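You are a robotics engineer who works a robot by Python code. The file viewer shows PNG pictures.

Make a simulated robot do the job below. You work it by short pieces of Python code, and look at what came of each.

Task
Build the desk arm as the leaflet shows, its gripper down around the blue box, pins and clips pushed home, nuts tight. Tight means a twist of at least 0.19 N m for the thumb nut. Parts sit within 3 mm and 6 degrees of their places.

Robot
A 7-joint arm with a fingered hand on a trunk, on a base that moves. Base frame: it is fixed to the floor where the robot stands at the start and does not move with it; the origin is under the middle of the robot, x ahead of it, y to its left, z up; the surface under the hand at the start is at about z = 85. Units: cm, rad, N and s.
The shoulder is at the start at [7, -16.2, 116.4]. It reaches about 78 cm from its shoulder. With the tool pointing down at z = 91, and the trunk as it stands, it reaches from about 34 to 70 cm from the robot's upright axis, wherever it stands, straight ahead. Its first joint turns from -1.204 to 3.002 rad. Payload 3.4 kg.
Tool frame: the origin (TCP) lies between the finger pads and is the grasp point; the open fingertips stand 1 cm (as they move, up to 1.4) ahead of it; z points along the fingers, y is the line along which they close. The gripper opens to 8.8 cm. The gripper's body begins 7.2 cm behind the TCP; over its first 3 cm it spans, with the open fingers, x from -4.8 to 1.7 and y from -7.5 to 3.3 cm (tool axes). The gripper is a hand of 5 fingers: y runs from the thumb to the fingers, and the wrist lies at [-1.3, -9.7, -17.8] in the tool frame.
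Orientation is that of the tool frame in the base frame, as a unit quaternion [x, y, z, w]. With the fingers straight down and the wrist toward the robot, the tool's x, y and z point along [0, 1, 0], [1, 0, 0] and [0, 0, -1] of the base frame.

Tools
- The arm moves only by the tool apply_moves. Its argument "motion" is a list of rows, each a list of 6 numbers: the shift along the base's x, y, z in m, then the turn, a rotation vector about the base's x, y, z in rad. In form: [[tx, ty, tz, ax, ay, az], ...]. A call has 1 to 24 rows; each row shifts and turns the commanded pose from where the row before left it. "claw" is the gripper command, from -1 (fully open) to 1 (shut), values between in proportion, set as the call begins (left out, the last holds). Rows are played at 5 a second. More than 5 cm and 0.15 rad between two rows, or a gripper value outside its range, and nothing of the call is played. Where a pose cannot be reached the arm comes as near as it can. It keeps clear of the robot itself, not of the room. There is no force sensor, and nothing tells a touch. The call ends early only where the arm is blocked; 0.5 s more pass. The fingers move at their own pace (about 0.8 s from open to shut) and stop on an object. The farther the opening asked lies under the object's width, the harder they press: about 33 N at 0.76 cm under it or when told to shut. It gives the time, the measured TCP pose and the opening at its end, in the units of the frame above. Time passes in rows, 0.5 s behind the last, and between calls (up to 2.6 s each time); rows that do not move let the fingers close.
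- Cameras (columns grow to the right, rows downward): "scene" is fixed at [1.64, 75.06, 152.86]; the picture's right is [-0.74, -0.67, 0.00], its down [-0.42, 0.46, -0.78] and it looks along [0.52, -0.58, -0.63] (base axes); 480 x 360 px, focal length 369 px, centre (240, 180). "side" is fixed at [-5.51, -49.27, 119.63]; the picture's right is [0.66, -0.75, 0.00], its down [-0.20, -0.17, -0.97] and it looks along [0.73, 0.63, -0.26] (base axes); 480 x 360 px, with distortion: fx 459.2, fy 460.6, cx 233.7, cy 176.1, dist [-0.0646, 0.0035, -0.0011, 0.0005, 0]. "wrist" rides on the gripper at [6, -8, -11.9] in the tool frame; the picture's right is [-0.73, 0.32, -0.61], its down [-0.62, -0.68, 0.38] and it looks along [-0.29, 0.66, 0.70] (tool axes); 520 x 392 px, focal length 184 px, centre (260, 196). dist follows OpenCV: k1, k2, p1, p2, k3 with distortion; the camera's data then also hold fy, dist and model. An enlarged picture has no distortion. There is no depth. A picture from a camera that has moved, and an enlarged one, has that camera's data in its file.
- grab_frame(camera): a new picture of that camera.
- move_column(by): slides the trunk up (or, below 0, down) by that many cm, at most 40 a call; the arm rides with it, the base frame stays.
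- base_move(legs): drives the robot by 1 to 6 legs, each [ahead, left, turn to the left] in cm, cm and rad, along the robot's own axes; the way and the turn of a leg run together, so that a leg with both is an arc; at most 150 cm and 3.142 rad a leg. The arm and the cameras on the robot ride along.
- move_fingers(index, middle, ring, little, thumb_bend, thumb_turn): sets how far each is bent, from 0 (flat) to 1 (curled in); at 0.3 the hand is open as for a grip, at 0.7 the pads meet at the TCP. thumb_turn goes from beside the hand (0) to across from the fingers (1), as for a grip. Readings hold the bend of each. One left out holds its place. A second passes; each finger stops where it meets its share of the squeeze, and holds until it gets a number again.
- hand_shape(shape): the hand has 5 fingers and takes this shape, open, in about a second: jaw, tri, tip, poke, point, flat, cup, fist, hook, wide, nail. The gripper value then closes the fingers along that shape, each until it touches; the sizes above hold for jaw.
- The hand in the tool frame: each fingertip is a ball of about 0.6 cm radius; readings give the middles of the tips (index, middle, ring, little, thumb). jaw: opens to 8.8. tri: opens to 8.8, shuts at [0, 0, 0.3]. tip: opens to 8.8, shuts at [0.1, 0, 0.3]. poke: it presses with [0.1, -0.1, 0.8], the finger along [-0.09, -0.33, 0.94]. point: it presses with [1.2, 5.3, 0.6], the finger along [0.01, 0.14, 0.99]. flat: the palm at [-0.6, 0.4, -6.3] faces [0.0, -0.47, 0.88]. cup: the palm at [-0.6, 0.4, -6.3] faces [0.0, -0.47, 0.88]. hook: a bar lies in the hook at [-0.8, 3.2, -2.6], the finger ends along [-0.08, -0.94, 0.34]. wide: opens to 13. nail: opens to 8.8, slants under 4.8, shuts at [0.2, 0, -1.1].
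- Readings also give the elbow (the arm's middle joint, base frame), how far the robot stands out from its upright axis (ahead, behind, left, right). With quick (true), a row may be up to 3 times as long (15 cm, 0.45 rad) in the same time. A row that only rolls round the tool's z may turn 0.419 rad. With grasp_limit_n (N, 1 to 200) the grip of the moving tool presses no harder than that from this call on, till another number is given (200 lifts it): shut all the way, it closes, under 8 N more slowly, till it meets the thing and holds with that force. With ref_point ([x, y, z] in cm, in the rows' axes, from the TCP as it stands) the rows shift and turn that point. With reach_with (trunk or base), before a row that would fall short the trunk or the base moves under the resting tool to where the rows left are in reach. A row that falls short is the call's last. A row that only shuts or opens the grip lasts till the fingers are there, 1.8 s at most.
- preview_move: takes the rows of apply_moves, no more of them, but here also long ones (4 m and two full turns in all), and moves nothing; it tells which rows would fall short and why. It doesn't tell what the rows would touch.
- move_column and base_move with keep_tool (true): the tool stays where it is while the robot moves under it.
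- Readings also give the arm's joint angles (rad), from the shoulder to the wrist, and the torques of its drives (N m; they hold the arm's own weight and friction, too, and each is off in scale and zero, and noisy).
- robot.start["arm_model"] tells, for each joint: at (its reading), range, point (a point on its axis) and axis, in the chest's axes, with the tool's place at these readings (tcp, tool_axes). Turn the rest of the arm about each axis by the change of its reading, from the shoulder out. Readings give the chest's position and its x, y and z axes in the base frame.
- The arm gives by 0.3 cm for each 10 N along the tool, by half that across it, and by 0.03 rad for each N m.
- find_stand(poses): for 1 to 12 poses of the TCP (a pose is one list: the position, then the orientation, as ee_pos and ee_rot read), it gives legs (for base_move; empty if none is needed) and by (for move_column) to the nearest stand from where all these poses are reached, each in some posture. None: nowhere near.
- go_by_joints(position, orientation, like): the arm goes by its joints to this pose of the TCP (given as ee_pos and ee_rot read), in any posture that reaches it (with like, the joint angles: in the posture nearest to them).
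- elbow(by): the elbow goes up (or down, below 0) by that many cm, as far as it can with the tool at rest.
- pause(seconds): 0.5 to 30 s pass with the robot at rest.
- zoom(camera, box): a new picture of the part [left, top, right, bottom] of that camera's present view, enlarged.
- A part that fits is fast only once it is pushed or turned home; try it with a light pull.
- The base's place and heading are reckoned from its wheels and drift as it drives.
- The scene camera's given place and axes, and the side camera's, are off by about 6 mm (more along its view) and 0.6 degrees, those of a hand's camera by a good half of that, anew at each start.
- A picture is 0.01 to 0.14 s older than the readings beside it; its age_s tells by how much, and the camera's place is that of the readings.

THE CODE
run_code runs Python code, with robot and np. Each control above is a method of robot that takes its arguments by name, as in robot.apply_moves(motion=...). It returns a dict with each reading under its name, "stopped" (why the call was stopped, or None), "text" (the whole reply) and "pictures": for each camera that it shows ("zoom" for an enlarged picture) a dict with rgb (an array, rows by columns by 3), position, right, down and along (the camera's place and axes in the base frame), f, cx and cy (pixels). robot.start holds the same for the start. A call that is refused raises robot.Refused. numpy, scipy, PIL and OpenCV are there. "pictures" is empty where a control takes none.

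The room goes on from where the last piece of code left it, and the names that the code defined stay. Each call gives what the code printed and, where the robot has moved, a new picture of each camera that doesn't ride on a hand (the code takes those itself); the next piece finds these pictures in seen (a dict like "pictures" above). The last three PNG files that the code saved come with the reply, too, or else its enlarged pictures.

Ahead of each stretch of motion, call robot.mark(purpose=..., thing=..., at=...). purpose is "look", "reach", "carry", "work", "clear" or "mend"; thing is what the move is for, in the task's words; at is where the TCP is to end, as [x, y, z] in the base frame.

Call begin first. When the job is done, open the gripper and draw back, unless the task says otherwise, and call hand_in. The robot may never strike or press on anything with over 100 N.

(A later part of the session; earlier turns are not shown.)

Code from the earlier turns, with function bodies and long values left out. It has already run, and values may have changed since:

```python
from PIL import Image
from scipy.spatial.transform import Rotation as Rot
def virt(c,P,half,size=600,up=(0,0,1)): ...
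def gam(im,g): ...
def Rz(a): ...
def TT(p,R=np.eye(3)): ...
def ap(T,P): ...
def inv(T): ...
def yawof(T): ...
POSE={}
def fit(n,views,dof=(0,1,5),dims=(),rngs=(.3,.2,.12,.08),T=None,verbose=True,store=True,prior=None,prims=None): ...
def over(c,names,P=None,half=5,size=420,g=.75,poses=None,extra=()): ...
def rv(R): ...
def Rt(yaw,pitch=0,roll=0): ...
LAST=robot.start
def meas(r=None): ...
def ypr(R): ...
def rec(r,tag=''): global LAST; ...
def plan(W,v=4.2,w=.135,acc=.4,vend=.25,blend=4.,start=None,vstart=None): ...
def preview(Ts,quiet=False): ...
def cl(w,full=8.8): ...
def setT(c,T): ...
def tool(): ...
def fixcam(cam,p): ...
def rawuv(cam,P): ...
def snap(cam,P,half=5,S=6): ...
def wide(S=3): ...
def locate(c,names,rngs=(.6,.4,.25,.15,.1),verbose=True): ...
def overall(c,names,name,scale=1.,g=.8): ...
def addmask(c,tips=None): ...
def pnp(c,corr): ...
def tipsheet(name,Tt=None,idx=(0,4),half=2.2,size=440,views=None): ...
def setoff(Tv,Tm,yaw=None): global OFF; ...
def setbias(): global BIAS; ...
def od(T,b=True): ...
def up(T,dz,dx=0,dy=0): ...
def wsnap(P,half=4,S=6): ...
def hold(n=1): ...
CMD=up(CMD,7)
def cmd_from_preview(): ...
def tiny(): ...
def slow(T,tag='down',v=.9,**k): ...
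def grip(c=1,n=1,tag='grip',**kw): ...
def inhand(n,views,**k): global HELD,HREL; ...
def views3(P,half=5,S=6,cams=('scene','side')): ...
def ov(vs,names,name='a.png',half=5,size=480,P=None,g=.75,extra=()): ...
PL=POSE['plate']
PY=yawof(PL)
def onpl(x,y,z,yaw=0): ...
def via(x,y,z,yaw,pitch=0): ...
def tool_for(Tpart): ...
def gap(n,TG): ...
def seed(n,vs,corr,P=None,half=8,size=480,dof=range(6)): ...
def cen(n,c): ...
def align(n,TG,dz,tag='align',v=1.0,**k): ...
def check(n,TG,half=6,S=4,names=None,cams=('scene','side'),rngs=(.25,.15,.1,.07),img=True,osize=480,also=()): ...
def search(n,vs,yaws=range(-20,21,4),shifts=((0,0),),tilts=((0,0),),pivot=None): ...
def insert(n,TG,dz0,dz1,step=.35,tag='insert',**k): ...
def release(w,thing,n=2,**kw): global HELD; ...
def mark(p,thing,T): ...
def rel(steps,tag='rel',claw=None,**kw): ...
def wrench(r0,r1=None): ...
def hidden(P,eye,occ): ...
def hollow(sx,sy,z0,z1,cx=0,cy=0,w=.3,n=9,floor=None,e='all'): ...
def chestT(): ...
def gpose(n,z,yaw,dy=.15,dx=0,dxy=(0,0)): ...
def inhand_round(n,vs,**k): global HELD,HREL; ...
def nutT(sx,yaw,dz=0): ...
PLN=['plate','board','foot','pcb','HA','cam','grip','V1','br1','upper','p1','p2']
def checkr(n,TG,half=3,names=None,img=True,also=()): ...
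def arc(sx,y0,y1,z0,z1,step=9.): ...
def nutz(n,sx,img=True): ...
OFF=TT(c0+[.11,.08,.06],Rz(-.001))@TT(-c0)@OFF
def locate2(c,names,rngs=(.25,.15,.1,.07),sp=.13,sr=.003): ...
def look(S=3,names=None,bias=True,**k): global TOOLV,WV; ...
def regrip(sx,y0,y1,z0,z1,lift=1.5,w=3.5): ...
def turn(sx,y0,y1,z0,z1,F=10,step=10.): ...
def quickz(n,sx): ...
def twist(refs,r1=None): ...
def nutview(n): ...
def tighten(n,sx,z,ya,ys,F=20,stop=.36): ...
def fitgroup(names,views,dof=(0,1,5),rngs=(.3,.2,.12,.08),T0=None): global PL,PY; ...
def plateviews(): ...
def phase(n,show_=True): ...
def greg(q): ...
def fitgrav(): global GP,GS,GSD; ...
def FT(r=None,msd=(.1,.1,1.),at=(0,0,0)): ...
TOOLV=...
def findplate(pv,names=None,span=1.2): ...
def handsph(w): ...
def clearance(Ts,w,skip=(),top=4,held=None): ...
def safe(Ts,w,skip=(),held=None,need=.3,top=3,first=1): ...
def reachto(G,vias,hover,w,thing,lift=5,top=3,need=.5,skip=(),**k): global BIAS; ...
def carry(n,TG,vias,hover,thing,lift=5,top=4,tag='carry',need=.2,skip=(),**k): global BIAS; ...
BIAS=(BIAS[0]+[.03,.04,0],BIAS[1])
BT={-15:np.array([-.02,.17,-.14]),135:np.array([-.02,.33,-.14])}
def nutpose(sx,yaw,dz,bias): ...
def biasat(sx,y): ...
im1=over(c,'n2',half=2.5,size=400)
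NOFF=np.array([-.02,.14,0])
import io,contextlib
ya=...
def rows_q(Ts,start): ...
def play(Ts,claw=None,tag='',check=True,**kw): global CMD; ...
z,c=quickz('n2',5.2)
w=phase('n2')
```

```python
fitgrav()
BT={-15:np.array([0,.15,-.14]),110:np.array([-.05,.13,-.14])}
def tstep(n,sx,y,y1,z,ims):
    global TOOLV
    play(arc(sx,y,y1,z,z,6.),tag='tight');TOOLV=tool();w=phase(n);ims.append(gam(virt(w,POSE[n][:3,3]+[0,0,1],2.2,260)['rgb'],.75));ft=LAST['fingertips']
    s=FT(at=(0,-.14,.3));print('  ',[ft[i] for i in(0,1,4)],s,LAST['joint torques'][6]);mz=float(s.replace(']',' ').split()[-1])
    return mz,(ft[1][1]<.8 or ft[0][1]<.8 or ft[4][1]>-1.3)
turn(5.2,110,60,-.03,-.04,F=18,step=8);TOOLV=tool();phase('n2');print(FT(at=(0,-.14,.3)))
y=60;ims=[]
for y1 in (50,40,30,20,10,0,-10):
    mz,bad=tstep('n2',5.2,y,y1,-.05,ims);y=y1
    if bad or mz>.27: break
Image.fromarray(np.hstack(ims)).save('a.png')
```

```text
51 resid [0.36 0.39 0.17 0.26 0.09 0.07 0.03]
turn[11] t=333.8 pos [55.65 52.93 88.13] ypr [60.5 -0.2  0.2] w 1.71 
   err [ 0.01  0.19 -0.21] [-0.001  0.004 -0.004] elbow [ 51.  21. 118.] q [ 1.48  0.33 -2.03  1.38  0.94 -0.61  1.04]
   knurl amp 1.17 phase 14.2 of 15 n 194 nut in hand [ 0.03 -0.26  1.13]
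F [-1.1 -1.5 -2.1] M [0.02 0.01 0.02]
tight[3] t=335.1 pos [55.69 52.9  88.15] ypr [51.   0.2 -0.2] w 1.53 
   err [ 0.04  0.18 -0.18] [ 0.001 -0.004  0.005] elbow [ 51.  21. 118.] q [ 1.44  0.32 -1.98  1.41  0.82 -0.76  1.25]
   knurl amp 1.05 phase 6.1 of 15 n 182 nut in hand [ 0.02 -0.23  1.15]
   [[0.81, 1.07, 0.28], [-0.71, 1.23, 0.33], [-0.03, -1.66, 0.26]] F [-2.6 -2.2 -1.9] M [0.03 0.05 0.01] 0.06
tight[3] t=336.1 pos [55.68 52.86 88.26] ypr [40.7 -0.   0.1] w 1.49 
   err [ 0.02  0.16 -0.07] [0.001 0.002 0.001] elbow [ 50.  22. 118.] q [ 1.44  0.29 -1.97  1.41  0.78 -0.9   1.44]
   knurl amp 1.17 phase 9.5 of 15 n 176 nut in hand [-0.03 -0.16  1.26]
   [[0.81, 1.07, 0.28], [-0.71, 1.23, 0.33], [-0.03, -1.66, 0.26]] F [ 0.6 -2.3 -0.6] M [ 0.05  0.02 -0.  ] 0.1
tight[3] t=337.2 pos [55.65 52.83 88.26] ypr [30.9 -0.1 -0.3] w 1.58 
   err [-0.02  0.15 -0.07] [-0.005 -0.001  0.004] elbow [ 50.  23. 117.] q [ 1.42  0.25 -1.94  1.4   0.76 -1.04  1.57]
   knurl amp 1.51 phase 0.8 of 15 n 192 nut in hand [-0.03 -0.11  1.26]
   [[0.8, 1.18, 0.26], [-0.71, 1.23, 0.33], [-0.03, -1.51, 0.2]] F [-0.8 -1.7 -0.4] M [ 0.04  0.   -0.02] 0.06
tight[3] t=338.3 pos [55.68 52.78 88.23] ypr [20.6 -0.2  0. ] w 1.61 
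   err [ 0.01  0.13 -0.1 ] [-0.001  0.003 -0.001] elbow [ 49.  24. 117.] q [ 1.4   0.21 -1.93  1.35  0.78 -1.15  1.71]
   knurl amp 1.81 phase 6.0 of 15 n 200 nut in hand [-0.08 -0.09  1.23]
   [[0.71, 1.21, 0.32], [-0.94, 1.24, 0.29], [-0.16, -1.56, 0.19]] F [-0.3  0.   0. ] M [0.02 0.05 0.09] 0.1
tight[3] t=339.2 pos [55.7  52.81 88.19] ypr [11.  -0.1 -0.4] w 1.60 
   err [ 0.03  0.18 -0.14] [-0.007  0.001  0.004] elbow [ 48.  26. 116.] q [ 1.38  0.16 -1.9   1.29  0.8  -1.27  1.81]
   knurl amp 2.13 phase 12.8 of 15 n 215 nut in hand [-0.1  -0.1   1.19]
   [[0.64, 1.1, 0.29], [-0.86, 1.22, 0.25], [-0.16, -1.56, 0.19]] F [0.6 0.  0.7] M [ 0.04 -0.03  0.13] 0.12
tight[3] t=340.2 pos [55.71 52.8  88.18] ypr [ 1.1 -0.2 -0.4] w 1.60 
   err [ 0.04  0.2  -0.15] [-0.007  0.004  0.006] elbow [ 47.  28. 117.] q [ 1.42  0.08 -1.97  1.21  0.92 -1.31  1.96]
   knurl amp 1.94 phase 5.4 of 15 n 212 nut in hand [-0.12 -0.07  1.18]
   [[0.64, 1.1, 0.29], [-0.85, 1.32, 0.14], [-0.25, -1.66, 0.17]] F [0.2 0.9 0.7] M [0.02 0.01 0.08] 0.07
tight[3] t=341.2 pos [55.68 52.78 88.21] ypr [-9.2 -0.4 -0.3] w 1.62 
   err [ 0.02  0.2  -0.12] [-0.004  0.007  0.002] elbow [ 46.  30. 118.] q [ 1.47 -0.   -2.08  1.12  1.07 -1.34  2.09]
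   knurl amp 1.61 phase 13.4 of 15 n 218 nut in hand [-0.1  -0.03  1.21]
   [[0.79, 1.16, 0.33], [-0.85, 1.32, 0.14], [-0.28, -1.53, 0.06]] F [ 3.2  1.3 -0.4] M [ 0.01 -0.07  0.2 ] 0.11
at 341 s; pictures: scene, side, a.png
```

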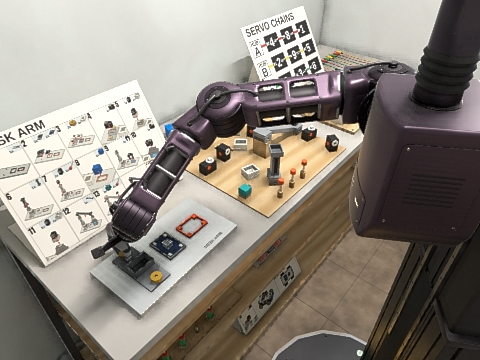

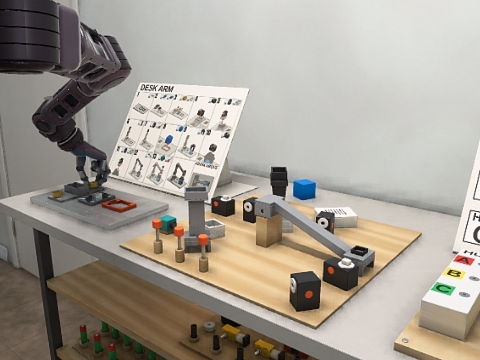

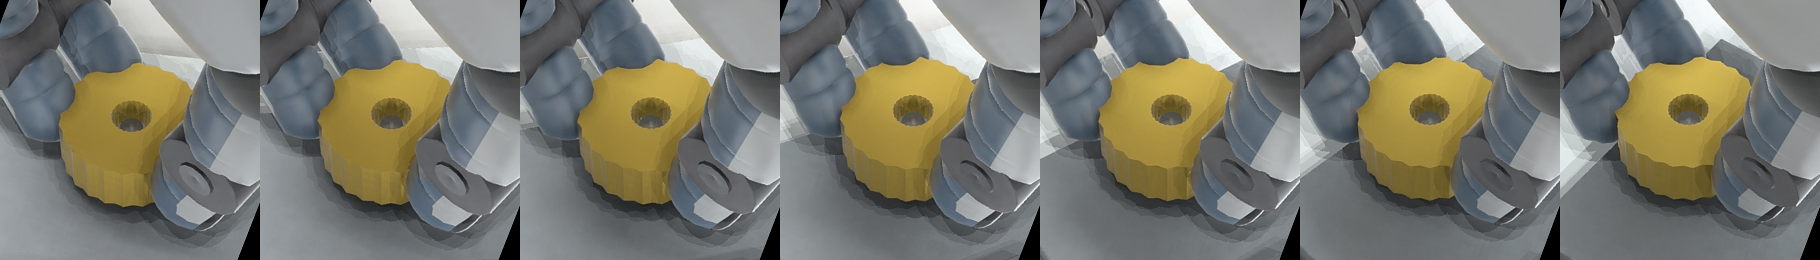

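```python
z=-.04
regrip(5.2,-10,75,z-.03,z-.03);look(names=PLN);w=phase('n2');print(FT(at=(0,-.14,.3)))
grip(1,grasp_limit_n=20);TOOLV=tool();phase('n2');print(FT(at=(0,-.14,.3)))
y=75;ims=[]
for y1 in (65,55,45,35,25):
    mz,bad=tstep('n2',5.2,y,y1,-.07,ims);y=y1
    if bad or mz>.3 or LAST['fingertips'][4][0]>.12: break
Image.fromarray(np.hstack(ims)).save('a.png')
```

```text
back[14] t=345.1 pos [55.65 53.01 88.11] ypr [75.6  0.  -0.1] w 3.50 
   err [ 0.04  0.25 -0.2 ] [-0.    -0.002 -0.001] elbow [ 51.  22. 120.] q [ 1.53  0.31 -2.15  1.3   1.33 -0.38  0.53]
locate: n 227 med 0.010 d [-0.01 -0.01  0.05] [0.001 0.003 0.   ]
tool [56.07 51.99 88.02] [74.97  0.03  0.08] bias [ 0.03  0.24 -0.15] [ 0.001  0.001 -0.001]
   knurl amp 2.92 phase 14.5 of 15 n 333 nut in hand [ 0.05 -0.26  1.16]
F [ 0.  -0.6  0.5] M [0.03 0.03 0.05]
grip[1] t=346.6 pos [55.66 53.02 88.13] ypr [75.6  0.  -0.1] w 1.83 
   tips [[0.65, 1.23, 0.32], [-0.69, 1.22, 0.31], [0.04, -1.84, 0.22]]
   knurl amp 2.56 phase 14.8 of 15 n 307 nut in hand [ 0.06 -0.35  1.13]
F [0.2 0.2 0.3] M [-0.07 -0.02 -0.03]
tight[3] t=347.7 pos [55.69 53.01 88.15] ypr [65.9  0.1  0.1] w 1.43 
   err [ 0.06  0.26 -0.16] [0.002 0.002 0.004] elbow [ 51.  21. 119.] q [ 1.5   0.32 -2.09  1.36  1.04 -0.51  0.91]
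   knurl amp 1.41 phase 0.4 of 15 n 277 nut in hand [ 0.07 -0.29  1.15]
   [[0.75, 0.95, 0.3], [-0.73, 1.08, 0.33], [-0.32, -1.85, 0.19]] F [ 2.1 -1.2 -0.7] M [-0.01 -0.05 -0.06] 0.11
tight[3] t=348.8 pos [55.58 52.98 88.25] ypr [55.7 -0.1 -0. ] w 1.30 
   err [-0.06  0.25 -0.06] [-0.002  0.001  0.   ] elbow [ 51.  21. 119.] q [ 1.47  0.32 -2.02  1.39  0.88 -0.68  1.16]
   knurl amp 1.68 phase 14.7 of 15 n 226 nut in hand [-0.1  -0.26  1.25]
   [[0.67, 1.05, 0.28], [-0.78, 1.16, 0.33], [-0.32, -1.85, 0.19]] F [ 0.8 -0.1 -1.2] M [ 0.04 -0.01  0.04] 0.1
tight[3] t=349.9 pos [55.61 52.95 88.26] ypr [45.7  0.1  0. ] w 1.31 
   err [-0.05  0.24 -0.05] [ 0.002 -0.001  0.001] elbow [ 51.  22. 118.] q [ 1.45  0.3  -2.    1.41  0.8  -0.82  1.36]
   knurl amp 1.52 phase 7.5 of 15 n 214 nut in hand [-0.14 -0.21  1.26]
   [[0.67, 1.05, 0.28], [-0.78, 1.16, 0.33], [-0.25, -1.62, 0.22]] F [ 0.6  0.9 -1.4] M [0.03 0.04 0.22] 0.19
tight[3] t=350.8 pos [55.6  52.96 88.26] ypr [36.1  0.1  0.1] w 1.31 
   err [-0.07  0.27 -0.05] [ 0.002 -0.001  0.007] elbow [ 50.  23. 117.] q [ 1.43  0.27 -1.96  1.4   0.76 -0.96  1.51]
   knurl amp 0.82 phase 2.2 of 15 n 218 nut in hand [-0.15 -0.16  1.26]
   [[0.67, 1.05, 0.28], [-0.87, 1.18, 0.44], [-0.25, -1.62, 0.22]] F [-0.1  2.1 -1.5] M [0.01 0.02 0.24] 0.17
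tight[3] t=351.9 pos [56.02 53.11 88.23] ypr [25.7  0.2 -0. ] w 0.91 
   err [ 0.35  0.44 -0.08] [ 0.001 -0.003  0.001] elbow [ 49.  24. 117.] q [ 1.43  0.22 -1.96  1.38  0.78 -1.08  1.66]
   knurl amp 0.74 phase 12.5 of 15 n 108 nut in hand [-0.42 -0.77  1.23]
   [[0.59, 0.5, 0.1], [-0.79, 0.74, 0.25], [1.1, 0.24, -0.51]] F [ 6.   8.  -2.8] M [-0.01 -0.06  0.02] -0.13
at 352 s; pictures: scene, side, a.png
```

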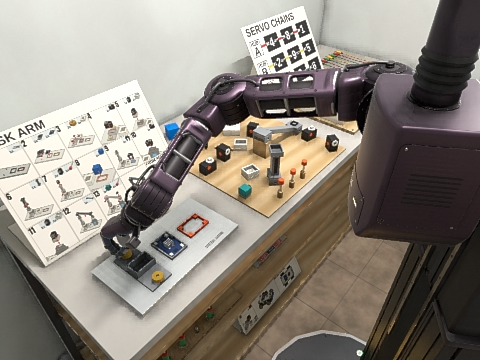

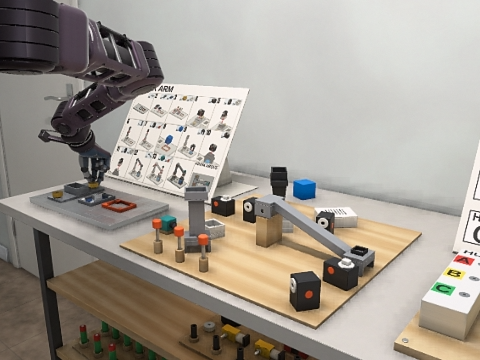

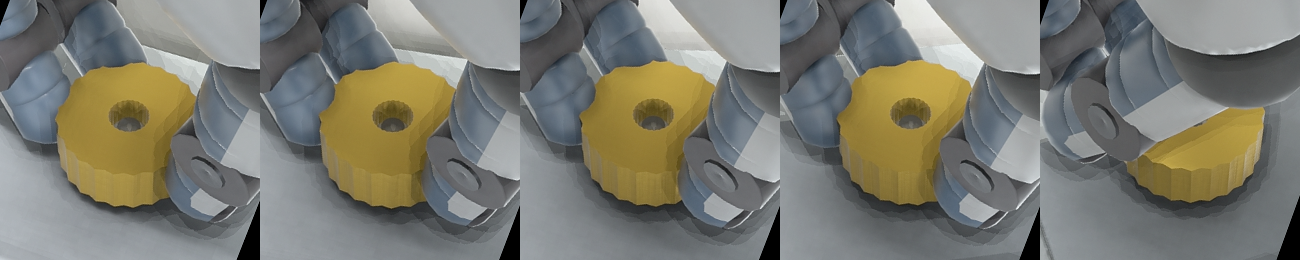

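```python
robot.mark(purpose='clear',thing='thumb nut',at=list(map(float,up(CMD,2.8)[:3,3])))
play([up(CMD,.6),up(CMD,1.7),up(CMD,2.8)],tag='lift');grip(cl(3.6),tag='open')
ASM=['plate','foot','pcb','n1','n2'];PYold=PY;pv=plateviews();findplate(pv);print('plate turned',PY-PYold)
look(names=PLN);w=phase('n2')
BT={-15:np.array([-.02,.12,-.14]),110:np.array([-.02,.2,-.14])}
robot.mark(purpose='reach',thing='thumb nut',at=list(map(float,nutpose(-5.2,75,-.07,(0,0,0))[:3,3])))
Ts=plan([nutpose(5.2,30,4,biasat(0,30)),nutpose(-5.2,75,4,biasat(0,75)),nutpose(-5.2,75,1.6,biasat(0,75))],v=2.5,blend=2,vend=.2);safe(Ts,3.6,need=.2)
play(Ts,tag='reach');look(names=PLN);BT[110]=BIAS[0].copy();BT[60]=BIAS[0].copy()
play([nutpose(-5.2,75,zz,biasat(0,75)) for zz in (1.,.4,-.07)],tag='down');look(names=PLN);w=phase('n1');print(FT(at=(0,-.14,.3)))
Image.fromarray(gam(virt(w,POSE['n1'][:3,3]+[0,0,1],3,400)['rgb'],.7)).save('a.png')
```

```text
lift[3] t=353.1 pos [55.67 52.85 90.98] ypr [25.3  0.1 -0.1] w 0.00 
   err [-0.    0.18 -0.13] [-0.001 -0.002 -0.006] elbow [ 50.  23. 119.] q [ 1.47  0.25 -1.93  1.43  0.82 -1.13  1.65]
open[1] t=354.3 pos [55.65 52.85 91.03] ypr [25.5 -0.  -0.2] w 3.57 
   tips [[0.71, 2.41, 0.32], [-0.66, 2.39, 0.39], [-0.01, -2.43, 0.28]]
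score 1008
group moved [0.001 0.    0.   ] n 1317 med 0.015 plate [50.94 42.85 86.33] yaw 4.4 up(0.000 0.000)
plate turned 0.3868700702770633
locate: n 238 med 0.011 d [ 0.01  0.03 -0.12] [ 0.003  0.    -0.001]
tool [56.09 51.88 90.78] [24.76  0.03  0.01] bias [-0.01  0.22 -0.19] [ 0.    -0.    -0.004]
   knurl amp 2.14 phase 13.8 of 15 n 258 nut in hand [-0.23 -0.76  3.92]
   clear [(1.19, 'n1', 8, [0.0, -2.4, 0.2]), (1.54, 'foot', 8, [-0.7, 2.4, 0.3]), (2.09, 'plate', 8, [0.0, -2.4, 0.2])]
reach[10] t=356.7 pos [44.87 51.61 89.7 ] ypr [75.6  0.  -0.1] w 3.58 
   err [ 0.08  0.24 -0.28] [-0.    -0.002 -0.001] elbow [ 51.  20. 120.] q [ 1.5   0.36 -2.04  1.76  0.74 -0.7   1.14]
locate: n 257 med 0.013 d [-0.1   0.01  0.09] [-0.001 -0.001 -0.   ]
tool [45.19 50.75 89.65] [74.94 -0.01 -0.18] bias [-0.02  0.26 -0.19] [-0.001 -0.003 -0.001]
down[3] t=357.6 pos [44.8  51.47 88.27] ypr [75.6  0.  -0.1] w 3.58 
   err [ 0.01  0.18 -0.09] [-0.    -0.002 -0.001] elbow [ 51.  20. 119.] q [ 1.46  0.36 -2.04  1.73  0.7  -0.69  1.15]
locate: n 251 med 0.016 d [-0.    0.06  0.09] [ 0.001 -0.001 -0.001]
tool [45.21 50.66 88.23] [74.91  0.05 -0.14] bias [0.01 0.24 0.  ] [ 0.    -0.003 -0.002]
   knurl amp 3.04 phase 5.6 of 15 n 345 nut in hand [ 0.07 -0.13  1.38]
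F [ 0.1 -0.7  0.6] M [0.01 0.05 0.05]
at 358 s; pictures: scene, side, a.png
```

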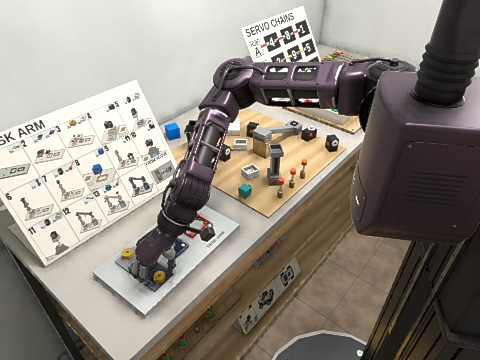

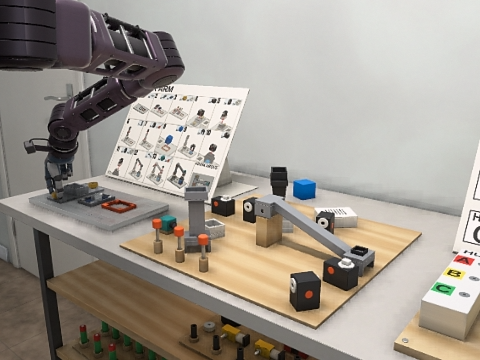

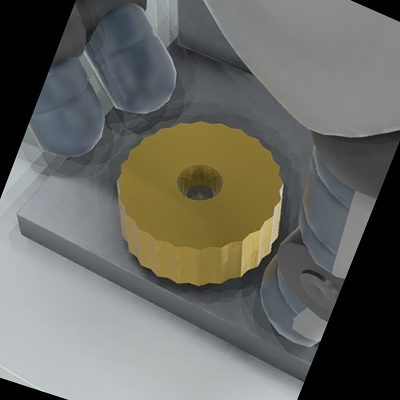

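```python
robot.mark(purpose='work',thing='thumb nut',at=list(map(float,CMD[:3,3])))
play([nutpose(-5.2,75,-.2,biasat(0,75))],tag='down',check=False);grip(1,grasp_limit_n=22);TOOLV=tool();phase('n1');print(FT(at=(0,-.14,.3)))
y=75;ims=[];mzs=[]
for y1 in (60,52,45,38):
    mz,bad=tstep('n1',-5.2,y,y1,-.2,ims);y=y1;mzs.append(mz)
    if bad or mz>.235 or LAST['fingertips'][4][0]>.12: break
Image.fromarray(np.hstack(ims)).save('a.png')
```

```text
down[1] t=358.3 pos [44.76 51.46 88.17] ypr [75.6  0.  -0.1] w 3.58 
   err [-0.03  0.17 -0.06] [-0.    -0.002 -0.001] elbow [ 51.  20. 119.] q [ 1.46  0.36 -2.04  1.73  0.69 -0.69  1.15]
grip[1] t=359.8 pos [44.76 51.35 88.01] ypr [75.6  0.  -0.1] w 1.54 
   tips [[0.71, 1.24, 0.23], [-0.89, 1.18, 0.25], [0.06, -1.35, 0.21]]
   knurl amp 1.85 phase 5.4 of 15 n 250 nut in hand [ 0.08 -0.05  1.03]
F [-0.6 -1.  -0.6] M [-0.   -0.02 -0.04]
tight[4] t=361.0 pos [44.65 51.45 88.09] ypr [60.9 -0.3  0.1] w 1.36 
   err [-0.17  0.18 -0.14] [-0.003  0.003  0.004] elbow [ 50.  21. 117.] q [ 1.4   0.34 -1.97  1.77  0.61 -0.93  1.4 ]
   knurl amp 2.13 phase 5.4 of 15 n 255 nut in hand [-0.13 -0.02  1.11]
   [[0.64, 1.17, 0.33], [-0.86, 1.38, 0.33], [-0.42, -1.54, 0.17]] F [-2.8  0.1  0.4] M [0.02 0.04 0.12] 0.05
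tight[3] t=362.0 pos [44.66 51.47 88.11] ypr [53.2 -0.2 -0.1] w 1.36 
   err [-0.17  0.2  -0.12] [-0.004  0.001  0.008] elbow [ 50.  21. 117.] q [ 1.38  0.32 -1.94  1.78  0.59 -1.06  1.51]
   knurl amp 1.49 phase 4.4 of 15 n 249 nut in hand [-0.13 -0.03  1.13]
   [[0.64, 1.17, 0.33], [-0.86, 1.38, 0.33], [-0.58, -1.49, 0.18]] F [-3.1  0.1 -0.6] M [0.03 0.03 0.17] 0.1
tight[3] t=363.1 pos [44.84 51.32 88.01] ypr [46.   0.1 -0.1] w 1.21 
   err [-0.01  0.05 -0.21] [ 0.001 -0.003  0.005] elbow [ 50.  22. 116.] q [ 1.37  0.29 -1.93  1.78  0.58 -1.16  1.63]
   knurl amp 1.25 phase 4.5 of 15 n 250 nut in hand [ 0.08 -0.07  1.03]
   [[1.03, 1.08, 0.32], [-0.95, 1.17, 0.3], [-0.42, -1.4, 0.21]] F [-1.4 -2.   0.1] M [-0.   -0.06  0.08] 0.18
tight[3] t=364.2 pos [45.11 51.14 88.03] ypr [38.6  0.  -0.4] w 1.32 
   err [ 0.25 -0.13 -0.19] [-0.004 -0.005 -0.002] elbow [ 49.  23. 115.] q [ 1.35  0.26 -1.91  1.76  0.59 -1.26  1.71]
   knurl amp 1.78 phase 13.6 of 15 n 256 nut in hand [ 0.37 -0.2   1.05]
   [[0.21, 1.33, 0.22], [-0.74, 0.9, 0.27], [-0.02, -1.57, 0.23]] F [  5.3 -10.6   1.6] M [-0.03  0.03  0.09] 0.53
at 364 s; pictures: scene, side, a.png
```

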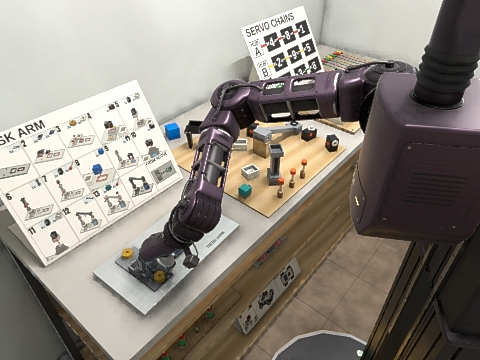

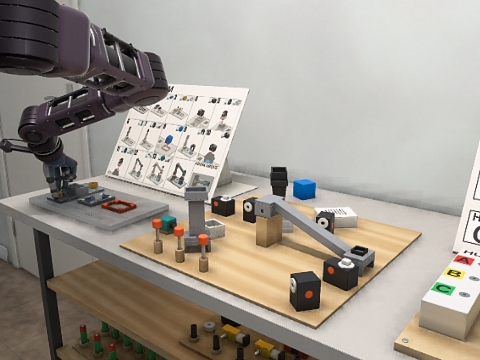

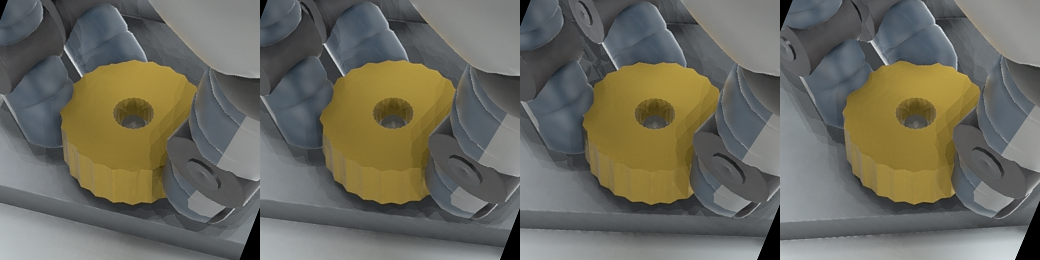

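```python
release(3.6,'thumb nut',n=1)
PYold=PY;pv=plateviews();findplate(pv,span=.8);print('plate turned',PY-PYold)
look(names=PLN);w=phase('n1')
for n in ('n1','n2'): fit(n,pv,dof=(0,1,2),rngs=(.1,.06));print(ap(inv(PL),POSE[n][:3,3]))
ov(pv,ASM,half=10,size=500,P=ap(PL,[0,5,1]))
for y in (-45.2,44.8): print(y,clearance(gpose('cover',1.95,y),7.2 if y>0 else 8.8,('cover','board','table'),3))
TG=onpl(0,0,-.06)
for y,w in ((PY,8.8),(PY+90,6.8)): print(y,clearance(TT(ap(PL,[0,0,1.9]),Rt(y)),w,('pcb','board','table'),3))
```

```text
open[1] t=365.4 pos [44.27 51.4  88.14] ypr [38.9  0.  -0.1] w 3.70 
   tips [[0.58, 2.3, 0.42], [-0.67, 2.33, 0.25], [-0.02, -2.49, 0.16]]
score 809
group moved [-0. -0. -0.] n 1092 med 0.016 plate [50.85 43.02 86.33] yaw 4.2 up(0.000 0.000)
plate turned -0.2327351863766438
locate: n 227 med 0.013 d [0.04 0.03 0.06] [ 0.003  0.    -0.002]
tool [44.73 50.57 88.06] [38.14  0.15  0.05] bias [-0.55  0.18 -0.02] [ 0.002 -0.002  0.003]
   knurl amp 2.30 phase 0.6 of 15 n 310 nut in hand [-0.07  0.36  1.22]
n1 [45.07 50.74 86.83] yaw -0.0 up(0.012 -0.005) {} n [61, 59] med 0.009
[-5.206  8.114  0.502]
n2 [55.47 51.50 86.82] yaw 0.2 up(0.000 0.000) {} n [63, 63] med 0.006
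[5.222 8.122 0.496]
-45.2 [(3.56, 'V2', 0, [-3.3, 0.3, -4.2]), (3.63, 'grip', 0, [6.2, -8.3, -12.2]), (3.79, 'br2', 0, [0.0, -5.2, -1.5])]
44.8 [(1.8, 'V2', 0, [0.0, -4.9, -3.2]), (6.32, 'fore', 0, [6.2, -8.3, -12.2]), (7.66, 'grip', 0, [0.7, 5.2, -3.3])]
4.180250172716147 [(1.0, 'plate', 0, [0.7, 5.0, 0.3]), (4.18, 'foot', 0, [0.7, 5.0, 0.3]), (5.59, 'n2', 0, [0.7, 5.1, -0.2])]
94.18025017271614 [(0.49, 'foot', 0, [0.7, 4.5, -1.1]), (0.58, 'plate', 0, [0.0, -4.0, 0.2]), (4.02, 'n1', 0, [0.7, 4.5, -1.1])]
at 365 s; pictures: scene, side, a.png
```

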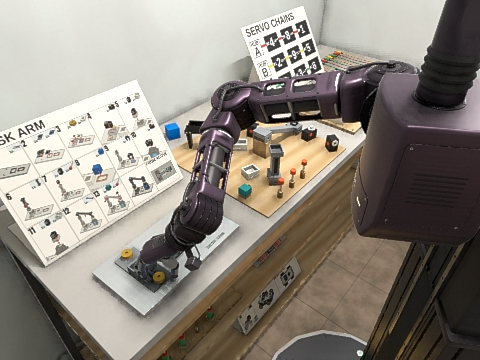

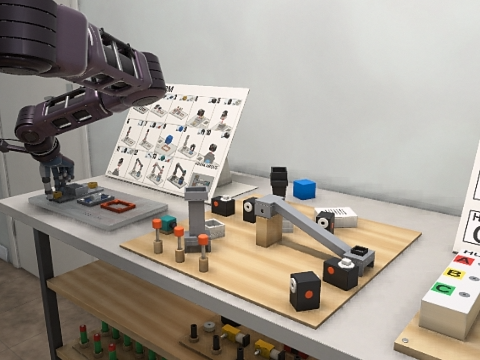

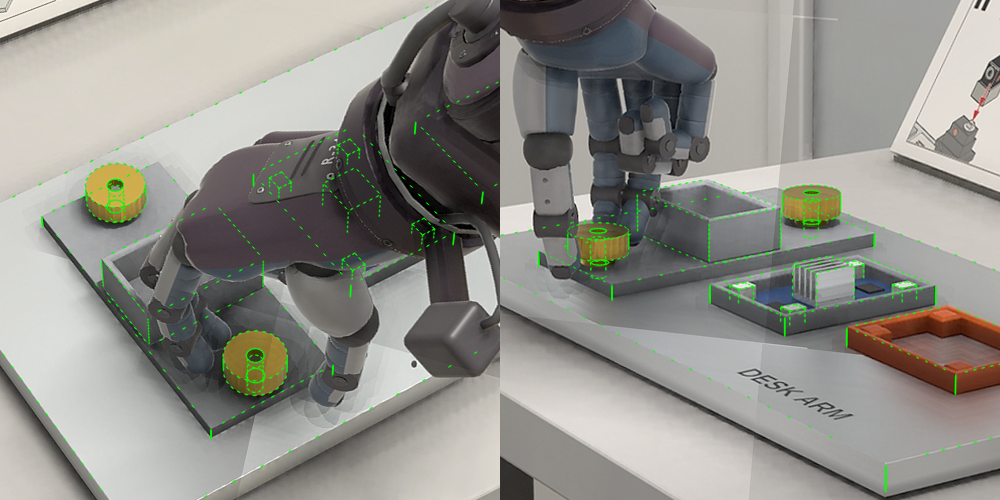

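```python
print(FT())
rel([(-.45,0,.1),(0,0,.8),(.1,0,1.2)],tag='lift');print(FT())
DB=(0,.14,-.2)
G=gpose('cover',2.02,yawof(POSE['cover'])+90,dy=.17)
reachto(G,[(54,32,101,40),(62,12,104,42),(73,-4,100,44)],2.8,7.2,'white cover',lift=4,need=1.)
vs=views3(POSE['cover'][:3,3]+[0,0,1],5);fit('cover',vs);ov(vs,'cover',half=6,size=400)
```

```text
F [-7.6 -2.9  0.8] M [-0.03  0.02  0.01]
lift[3] t=366.5 pos [44.49 51.52 90.34] ypr [38.7  0.  -0.1] w 3.86 
   err [-0.02  0.28  0.02] [-0.001 -0.002 -0.   ] elbow [ 50.  24. 119.] q [ 1.46  0.23 -1.97  1.8   0.66 -1.25  1.78]
F [ 0.6  0.3 -0.5] M [ 0.04 -0.   -0.01]
   clear [(2.01, 'cover', 19, [0.0, -4.2, 0.2]), (2.44, 'V2', 19, [0.0, -4.2, 0.2]), (4.11, 'board', 19, [0.7, 4.2, 0.3])]
reach[22] t=371.9 pos [77.01 -4.52 90.54] ypr [45.4  0.1 -0.2] w 7.30 
   err [-0.01  0.22 -0.07] [-0.002 -0.004 -0.002] elbow [ 47.  -6. 118.] q [ 1.23  1.24 -1.83  0.62  2.69 -0.85 -1.3 ]
locate: n 770 med 0.013 d [ 0.07 -0.05 -0.09] [ 0.001  0.001 -0.003]
tool [76.82 -5.82 90.32] [44.59  0.06 -0.13] bias [ 0.06  0.18 -0.16] [-0.001 -0.002 -0.005]
to go [-0.06 -0.04 -2.84]
cover [76.64 -5.98 85.45] yaw -45.2 up(0.000 0.000) {} n [99, 67, 66] med 0.007
at 372 s; pictures: scene, side, a.png
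```

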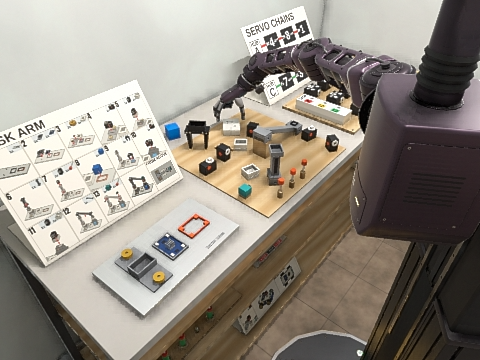

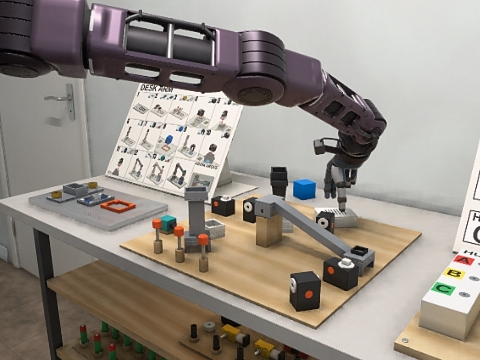

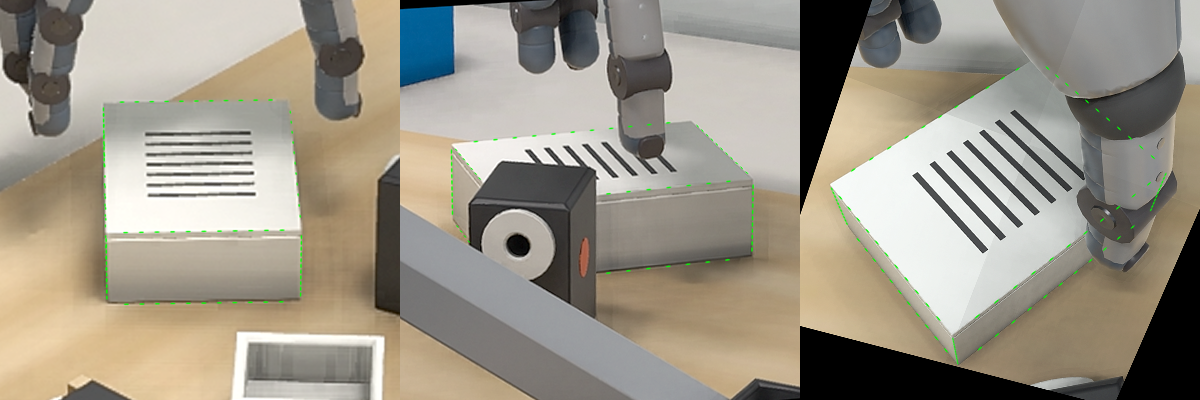

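```python
def pick(n,G,F=10,half=5,v=.8):
    slow(G,v=v);grip(1,grasp_limit_n=F);look();vs=views3(POSE[n][:3,3]+[0,0,1],half);inhand(n,vs);return vs
vs=pick('cover',G,10)
TG=onpl(0,0,-.06)
carry('cover',TG,[(72,-3,100,50),(60,14,104,68),(53,35,99,88)],2.3,'white cover')
PLN=['plate','board','foot','n1','n2','HA','cam','grip','V1','br1','upper','p1','p2']
vs=check('cover',TG,5.5,6,names=PLN,also=['plate'])
```

```text
down[5] t=373.4 pos [76.98 -4.5  87.72] ypr [45.8 -0.   0. ] w 7.30 
   err [ 0.02  0.28 -0.05] [-0.001 -0.002  0.   ] elbow [ 47.  -5. 115.] q [ 1.04  1.14 -1.62  0.43  2.68 -0.92 -1.38]
grip[1] t=374.7 pos [76.99 -4.54 87.73] ypr [45.8 -0.1 -0.1] w 5.59 
   tips [[0.76, 3.14, 0.31], [-0.74, 3.26, 0.34], [0.03, -3.61, 0.33]]
locate: n 674 med 0.015 d [ 0.03 -0.09 -0.15] [ 0.002  0.001 -0.003]
tool [76.76 -5.88 87.45] [45.01 -0.04 -0.04] bias [ 0.06  0.15 -0.19] [-0.002 -0.002 -0.003]
cover [76.59 -6.04 85.45] yaw -45.2 up(0.001 0.001) {} n [90, 61, 54] med 0.008
   in hand [ 0.02 -0.23  2.  ] tilt [ 0.001 -0.001]
hover [50.85 43.25 90.56] [94.4  0.  -0. ]
   clear [(1.65, 'plate', 19, [3.1, 2.6, 2.0]), (1.81, 'pcb', 19, [2.5, 2.6, 2.0]), (1.91, 'foot', 19, [0.7, 3.6, 0.3])]
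   clear [(5.79, 'fore', 1, [3.9, -2.5, 2.0]), (6.54, 'pcb', 12, [1.2, 2.6, 2.0]), (7.13, 'grip', 0, [0.7, 3.6, 0.3])]
carry[21] t=379.8 pos [50.5  44.28 90.65] ypr [95.3  0.1 -0.3] w 5.18 
   err [-0.02  0.22 -0.25] [ 0.001 -0.005  0.003] elbow [ 51.   9. 113.] q [ 1.19  0.7  -1.53  1.74  1.26 -0.77 -0.03]
locate: n 225 med 0.007 d [0.01 0.08 0.09] [ 0.002  0.001 -0.004]
tool [50.84 43.43 90.61] [94.33  0.2  -0.28] bias [-0.01  0.31 -0.16] [ 0.003 -0.004 -0.002]
cover [50.82 43.28 88.66] yaw 4.1 up(-0.002 -0.007) {} n [86, 96, 56] med 0.013
   in hand [ 0.04 -0.15  1.95] tilt [-0.003 -0.002]
   off target: xyz [-0.013  0.262  2.389] rot deg [ 0.36 -0.16 -0.13]
   tips [[0.75, 3.13, 0.24], [-0.77, 3.16, 0.29], [0.01, -3.39, 0.35]]
at 380 s; pictures: scene, side, a.png
```

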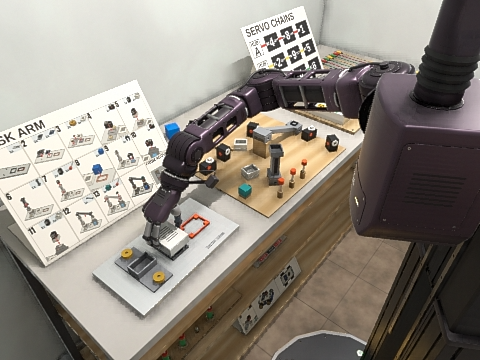

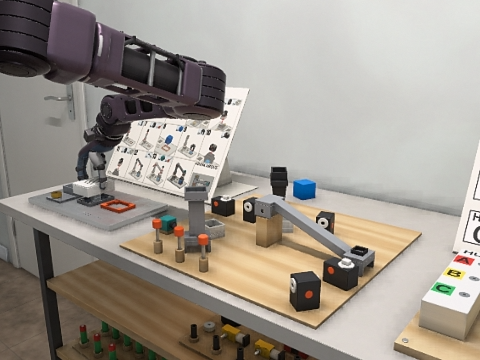

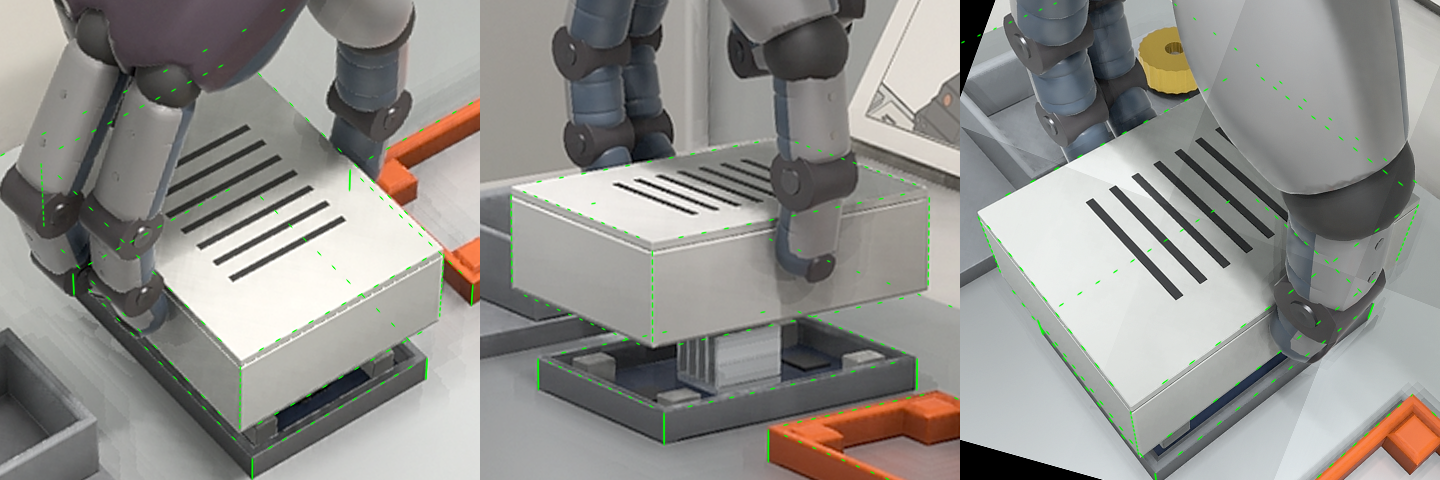

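```python
def soften(n,TG,g=.3):
    global BIAS
    e=(POSE[n][:3,3]-TG[:3,3])*[1,1,0];BIAS=(BIAS[0]-np.clip(g*e,-.1,.1),BIAS[1])
soften('cover',TG);align('cover',TG,1.1,v=.6)
vs=check('cover',TG,5.5,6,names=PLN,img=False)
```

```text
align[4] t=380.9 pos [50.59 44.02 89.44] ypr [95. -0.  0.] w 5.18 
   err [ 0.04  0.13 -0.17] [ 0.006 -0.001 -0.003] elbow [ 51.   9. 113.] q [ 1.17  0.7  -1.54  1.71  1.26 -0.75 -0.06]
locate: n 214 med 0.006 d [-0.06  0.1   0.04] [-0.001  0.003 -0.001]
tool [50.85 43.18 89.35] [94.28 -0.04  0.15] bias [-0.02  0.23 -0.13] [ 0.005  0.001 -0.004]
cover [50.82 43.03 87.40] yaw 4.0 up(0.005 -0.004) {} n [87, 96, 56] med 0.012
   in hand [ 0.04 -0.14  1.95] tilt [-0.005 -0.002]
   off target: xyz [-0.027  0.009  1.131] rot deg [ 0.23  0.25 -0.22]
   tips [[0.75, 3.13, 0.24], [-0.77, 3.16, 0.29], [0.01, -3.39, 0.35]]
at 381 s; pictures: scene, side, t.png
```

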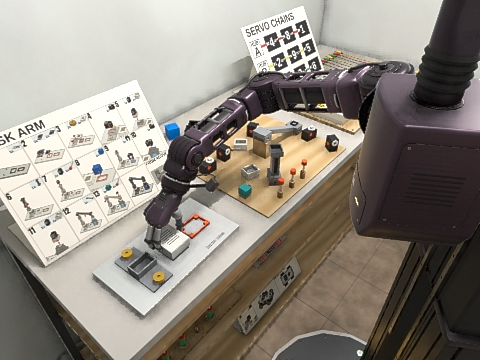

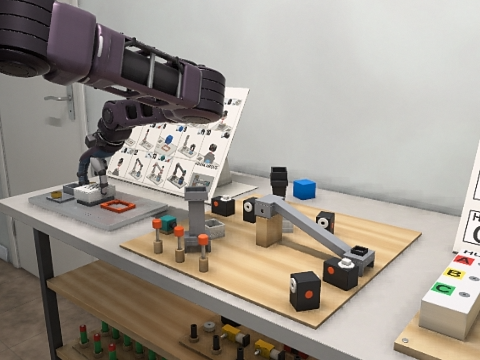

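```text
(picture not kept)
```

```python
insert('cover',TG,.85,-.15,step=.25);print(FT())
vs=check('cover',TG,5.5,6,names=PLN,osize=400)
```

```text
insert[5] t=382.3 pos [50.5  44.01 88.31] ypr [95.7 -0.5 -0.1] w 5.18 
   err [-0.07  0.12 -0.02] [0.002 0.002 0.005] elbow [ 51.   9. 112.] q [ 1.15  0.69 -1.54  1.69  1.26 -0.74 -0.08]
F [-0.   1.6  2.3] M [-0.06 -0.05 -0.06]
locate: n 215 med 0.008 d [0.03 0.09 0.11] [ 0.001  0.001 -0.004]
tool [50.85 43.16 88.28] [94.79 -0.38 -0.05] bias [-0.05  0.22  0.09] [0.004 0.002 0.   ]
cover [50.84 43.03 86.37] yaw 4.3 up(0.002 -0.003) {} n [87, 94, 56] med 0.013
   in hand [ 0.02 -0.12  1.91] tilt [-0.01  -0.003]
   off target: xyz [-0.011  0.006  0.102] rot deg [0.16 0.13 0.15]
   tips [[0.75, 3.13, 0.24], [-0.77, 3.16, 0.29], [0.01, -3.39, 0.35]]
at 382 s; pictures: scene, side, a.png
```

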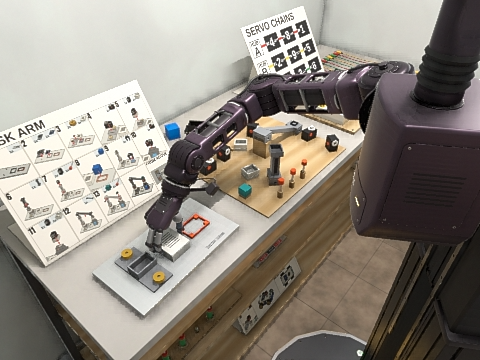

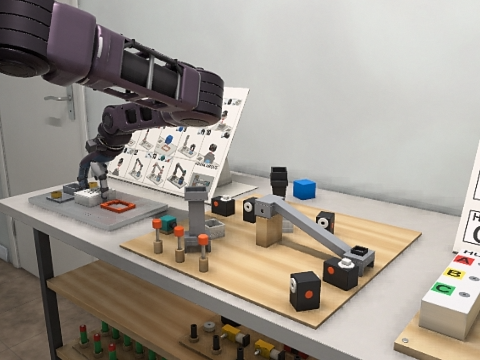

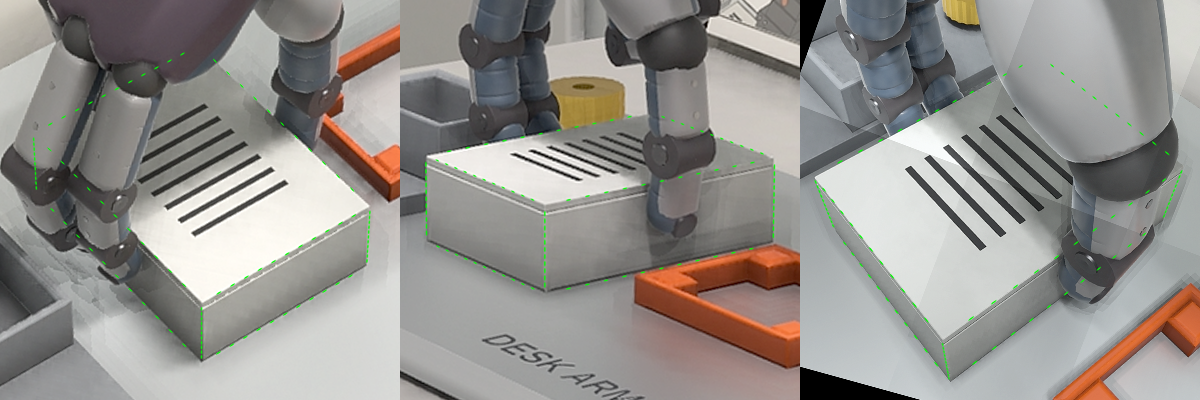

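```python
def where(n,TG,half=5.5,img=True):
    look(names=PLN,bias=False);vs=views3(POSE[n][:3,3]+[0,0,1],half);POSE[n]=POSE_LAST.get(n,POSE[n]);inhand(n,vs,rngs=(.25,.15,.1,.07));POSE_LAST[n]=POSE[n].copy();gap(n,TG);print('  ',FT(),[LAST['fingertips'][i] for i in(0,1,4)])
    ov(vs,n,half=half,size=400) if img else tiny();return vs
POSE_LAST={'cover':POSE['cover'].copy()}
mark('work','white cover',tool_for(TG))
rel([(0,0,0)]+[(0,0,-.25)]*3,tag='press',claw=1,grasp_limit_n=20)
vs=where('cover',TG)
```

```text
press[4] t=383.3 pos [50.56 44.08 88.28] ypr [95.5 -0.1 -0.3] w 4.73 
   err [-0.01  0.19  0.7 ] [ 0.008 -0.002  0.001] elbow [ 51.  10. 112.] q [ 1.14  0.68 -1.54  1.68  1.25 -0.73 -0.08]
locate: n 215 med 0.008 d [-0.    0.02 -0.01] [-0.     0.001 -0.002]
tool [50.88 43.16 88.14] [94.72 -0.14 -0.27] 
cover [50.85 43.02 86.33] yaw 4.4 up(0.003 -0.001) {} n [87, 95, 56] med 0.014
   in hand [ 0.05 -0.13  1.81] tilt [-0.004 -0.007]
   off target: xyz [-0.003 -0.005  0.063] rot deg [0.09 0.14 0.22]
   F [ 2.4 -1.5 15. ] M [ 0.05 -0.01  0.03] [[0.7, 2.99, 0.35], [-0.66, 3.06, 0.34], [0.03, -3.32, 0.26]]
at 383 s; pictures: scene, side, a.png
```

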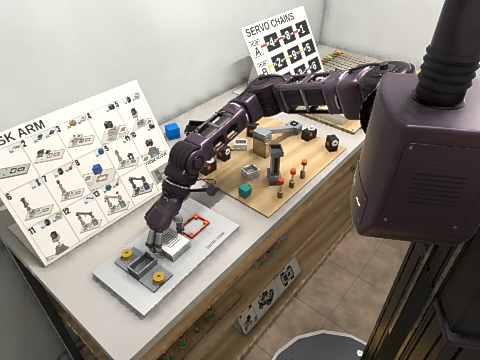

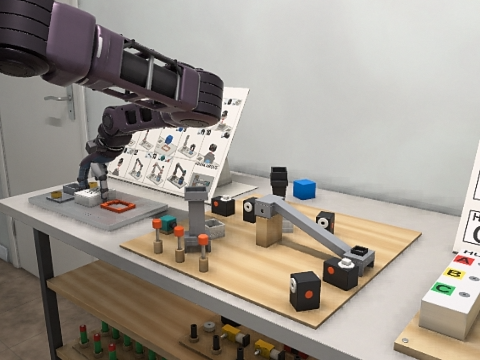

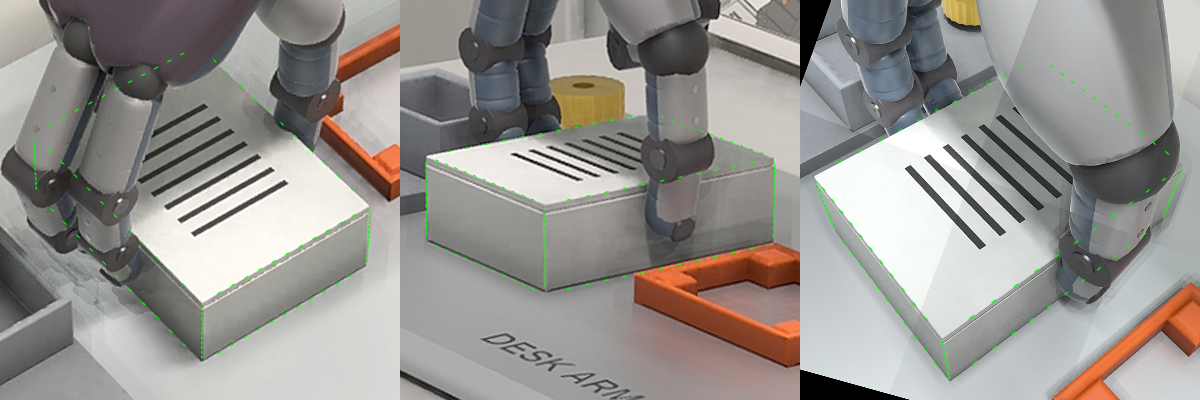

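```python
rel([(0,0,.45),(0,0,.45),(0,0,.3)],tag='pull',claw=1,grasp_limit_n=12)
vs=where('cover',TG)
```

```text
pull[3] t=384.3 pos [50.64 44.08 88.49] ypr [95.6 -0.5 -0.1] w 4.81 
   err [ 0.07  0.19 -0.29] [0.002 0.002 0.003] elbow [ 51.  10. 113.] q [ 1.17  0.69 -1.57  1.7   1.26 -0.73 -0.07]
locate: n 214 med 0.007 d [-0.1   0.02 -0.03] [-0.     0.002 -0.002]
tool [50.86 43.16 88.33] [94.81 -0.47  0.01] 
cover [50.84 43.02 86.34] yaw 4.3 up(0.003 -0.001) {} n [87, 95, 56] med 0.015
   in hand [ 0.03 -0.12  1.99] tilt [-0.01  -0.003]
   off target: xyz [-0.009 -0.001  0.072] rot deg [0.08 0.17 0.11]
   F [ 0.7  2.  -6.5] M [-0.03 -0.01  0.01] [[0.7, 2.99, 0.35], [-0.66, 3.06, 0.34], [0.12, -3.3, 0.26]]
at 384 s; pictures: scene, side, a.png
```

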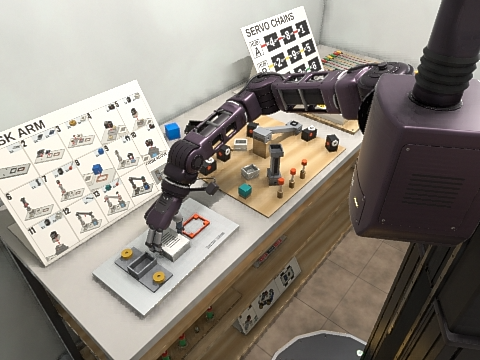

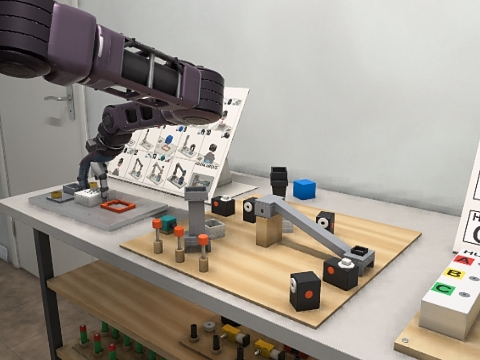

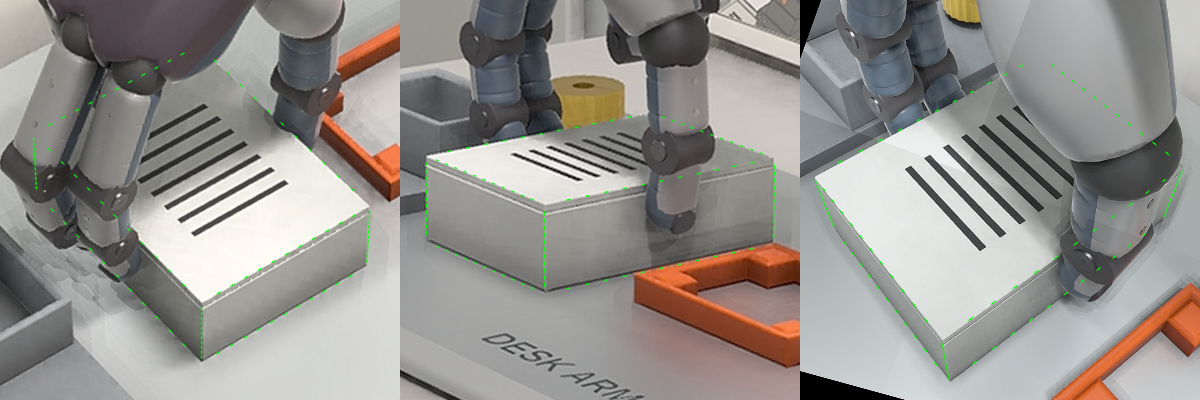

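```python
rel([(0,0,-.25)],tag='ease',check=False);release(6.4,'white cover',n=1);ASM.append('cover');PLN.append('cover')
G=gpose('HB',3.1,yawof(POSE['HB'])-270,dy=.17);print(ypr(G[:3,:3]),clearance(G,6.,('HB','board','table'),3))
DB=(0,.12,-.2);BIAS=(np.array(DB),np.eye(3))
W=[up(CMD,5),via(56,30,101,65),via(60,10,104,10),via(57,-10,102,-50),via(54,-19,97,-90),od(up(G,3.2))]
Ts=plan(W,blend=6,vend=.12,acc=.3);print(len(Ts));safe(Ts,6.4,need=0,first=2);print(preview(Ts))
```

```text
ease[1] t=384.9 pos [50.62 44.1  88.45] ypr [95.5 -0.4 -0.2] w 4.99 
   err [ 0.05  0.21 -0.08] [ 0.004 -0.     0.001] elbow [ 51.   9. 113.] q [ 1.17  0.69 -1.57  1.7   1.26 -0.72 -0.06]
open[1] t=386.2 pos [50.59 44.06 88.53] ypr [95.5 -0.5 -0.2] w 6.55 
   tips [[0.72, 3.77, 0.36], [-0.77, 3.76, 0.38], [0.01, -3.95, 0.27]]
[-98.513  -0.      0.   ] [(3.08, 'fore', 0, [0.0, -3.6, 0.2]), (3.86, 'V3', 0, [-3.4, 1.0, -4.2]), (10.87, 'V2', 0, [6.2, -8.3, -12.2])]
30
   clear [(2.44, 'HB', 27, [0.0, -3.8, 0.2]), (4.31, 'fore', 27, [0.0, -3.8, 0.2]), (5.05, 'cover', 0, [0.7, 3.8, 0.3])]
every row is in reach
fingertips at the last pose, as now bent (base frame): [[54.2, -22.5, 91.5], [52.8, -22.3, 91.6], [52.0, -17.9, 96.9], [51.0, -17.6, 97.4], [54.5, -14.8, 91.7]]
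True
at 386 s; pictures: scene, side
```

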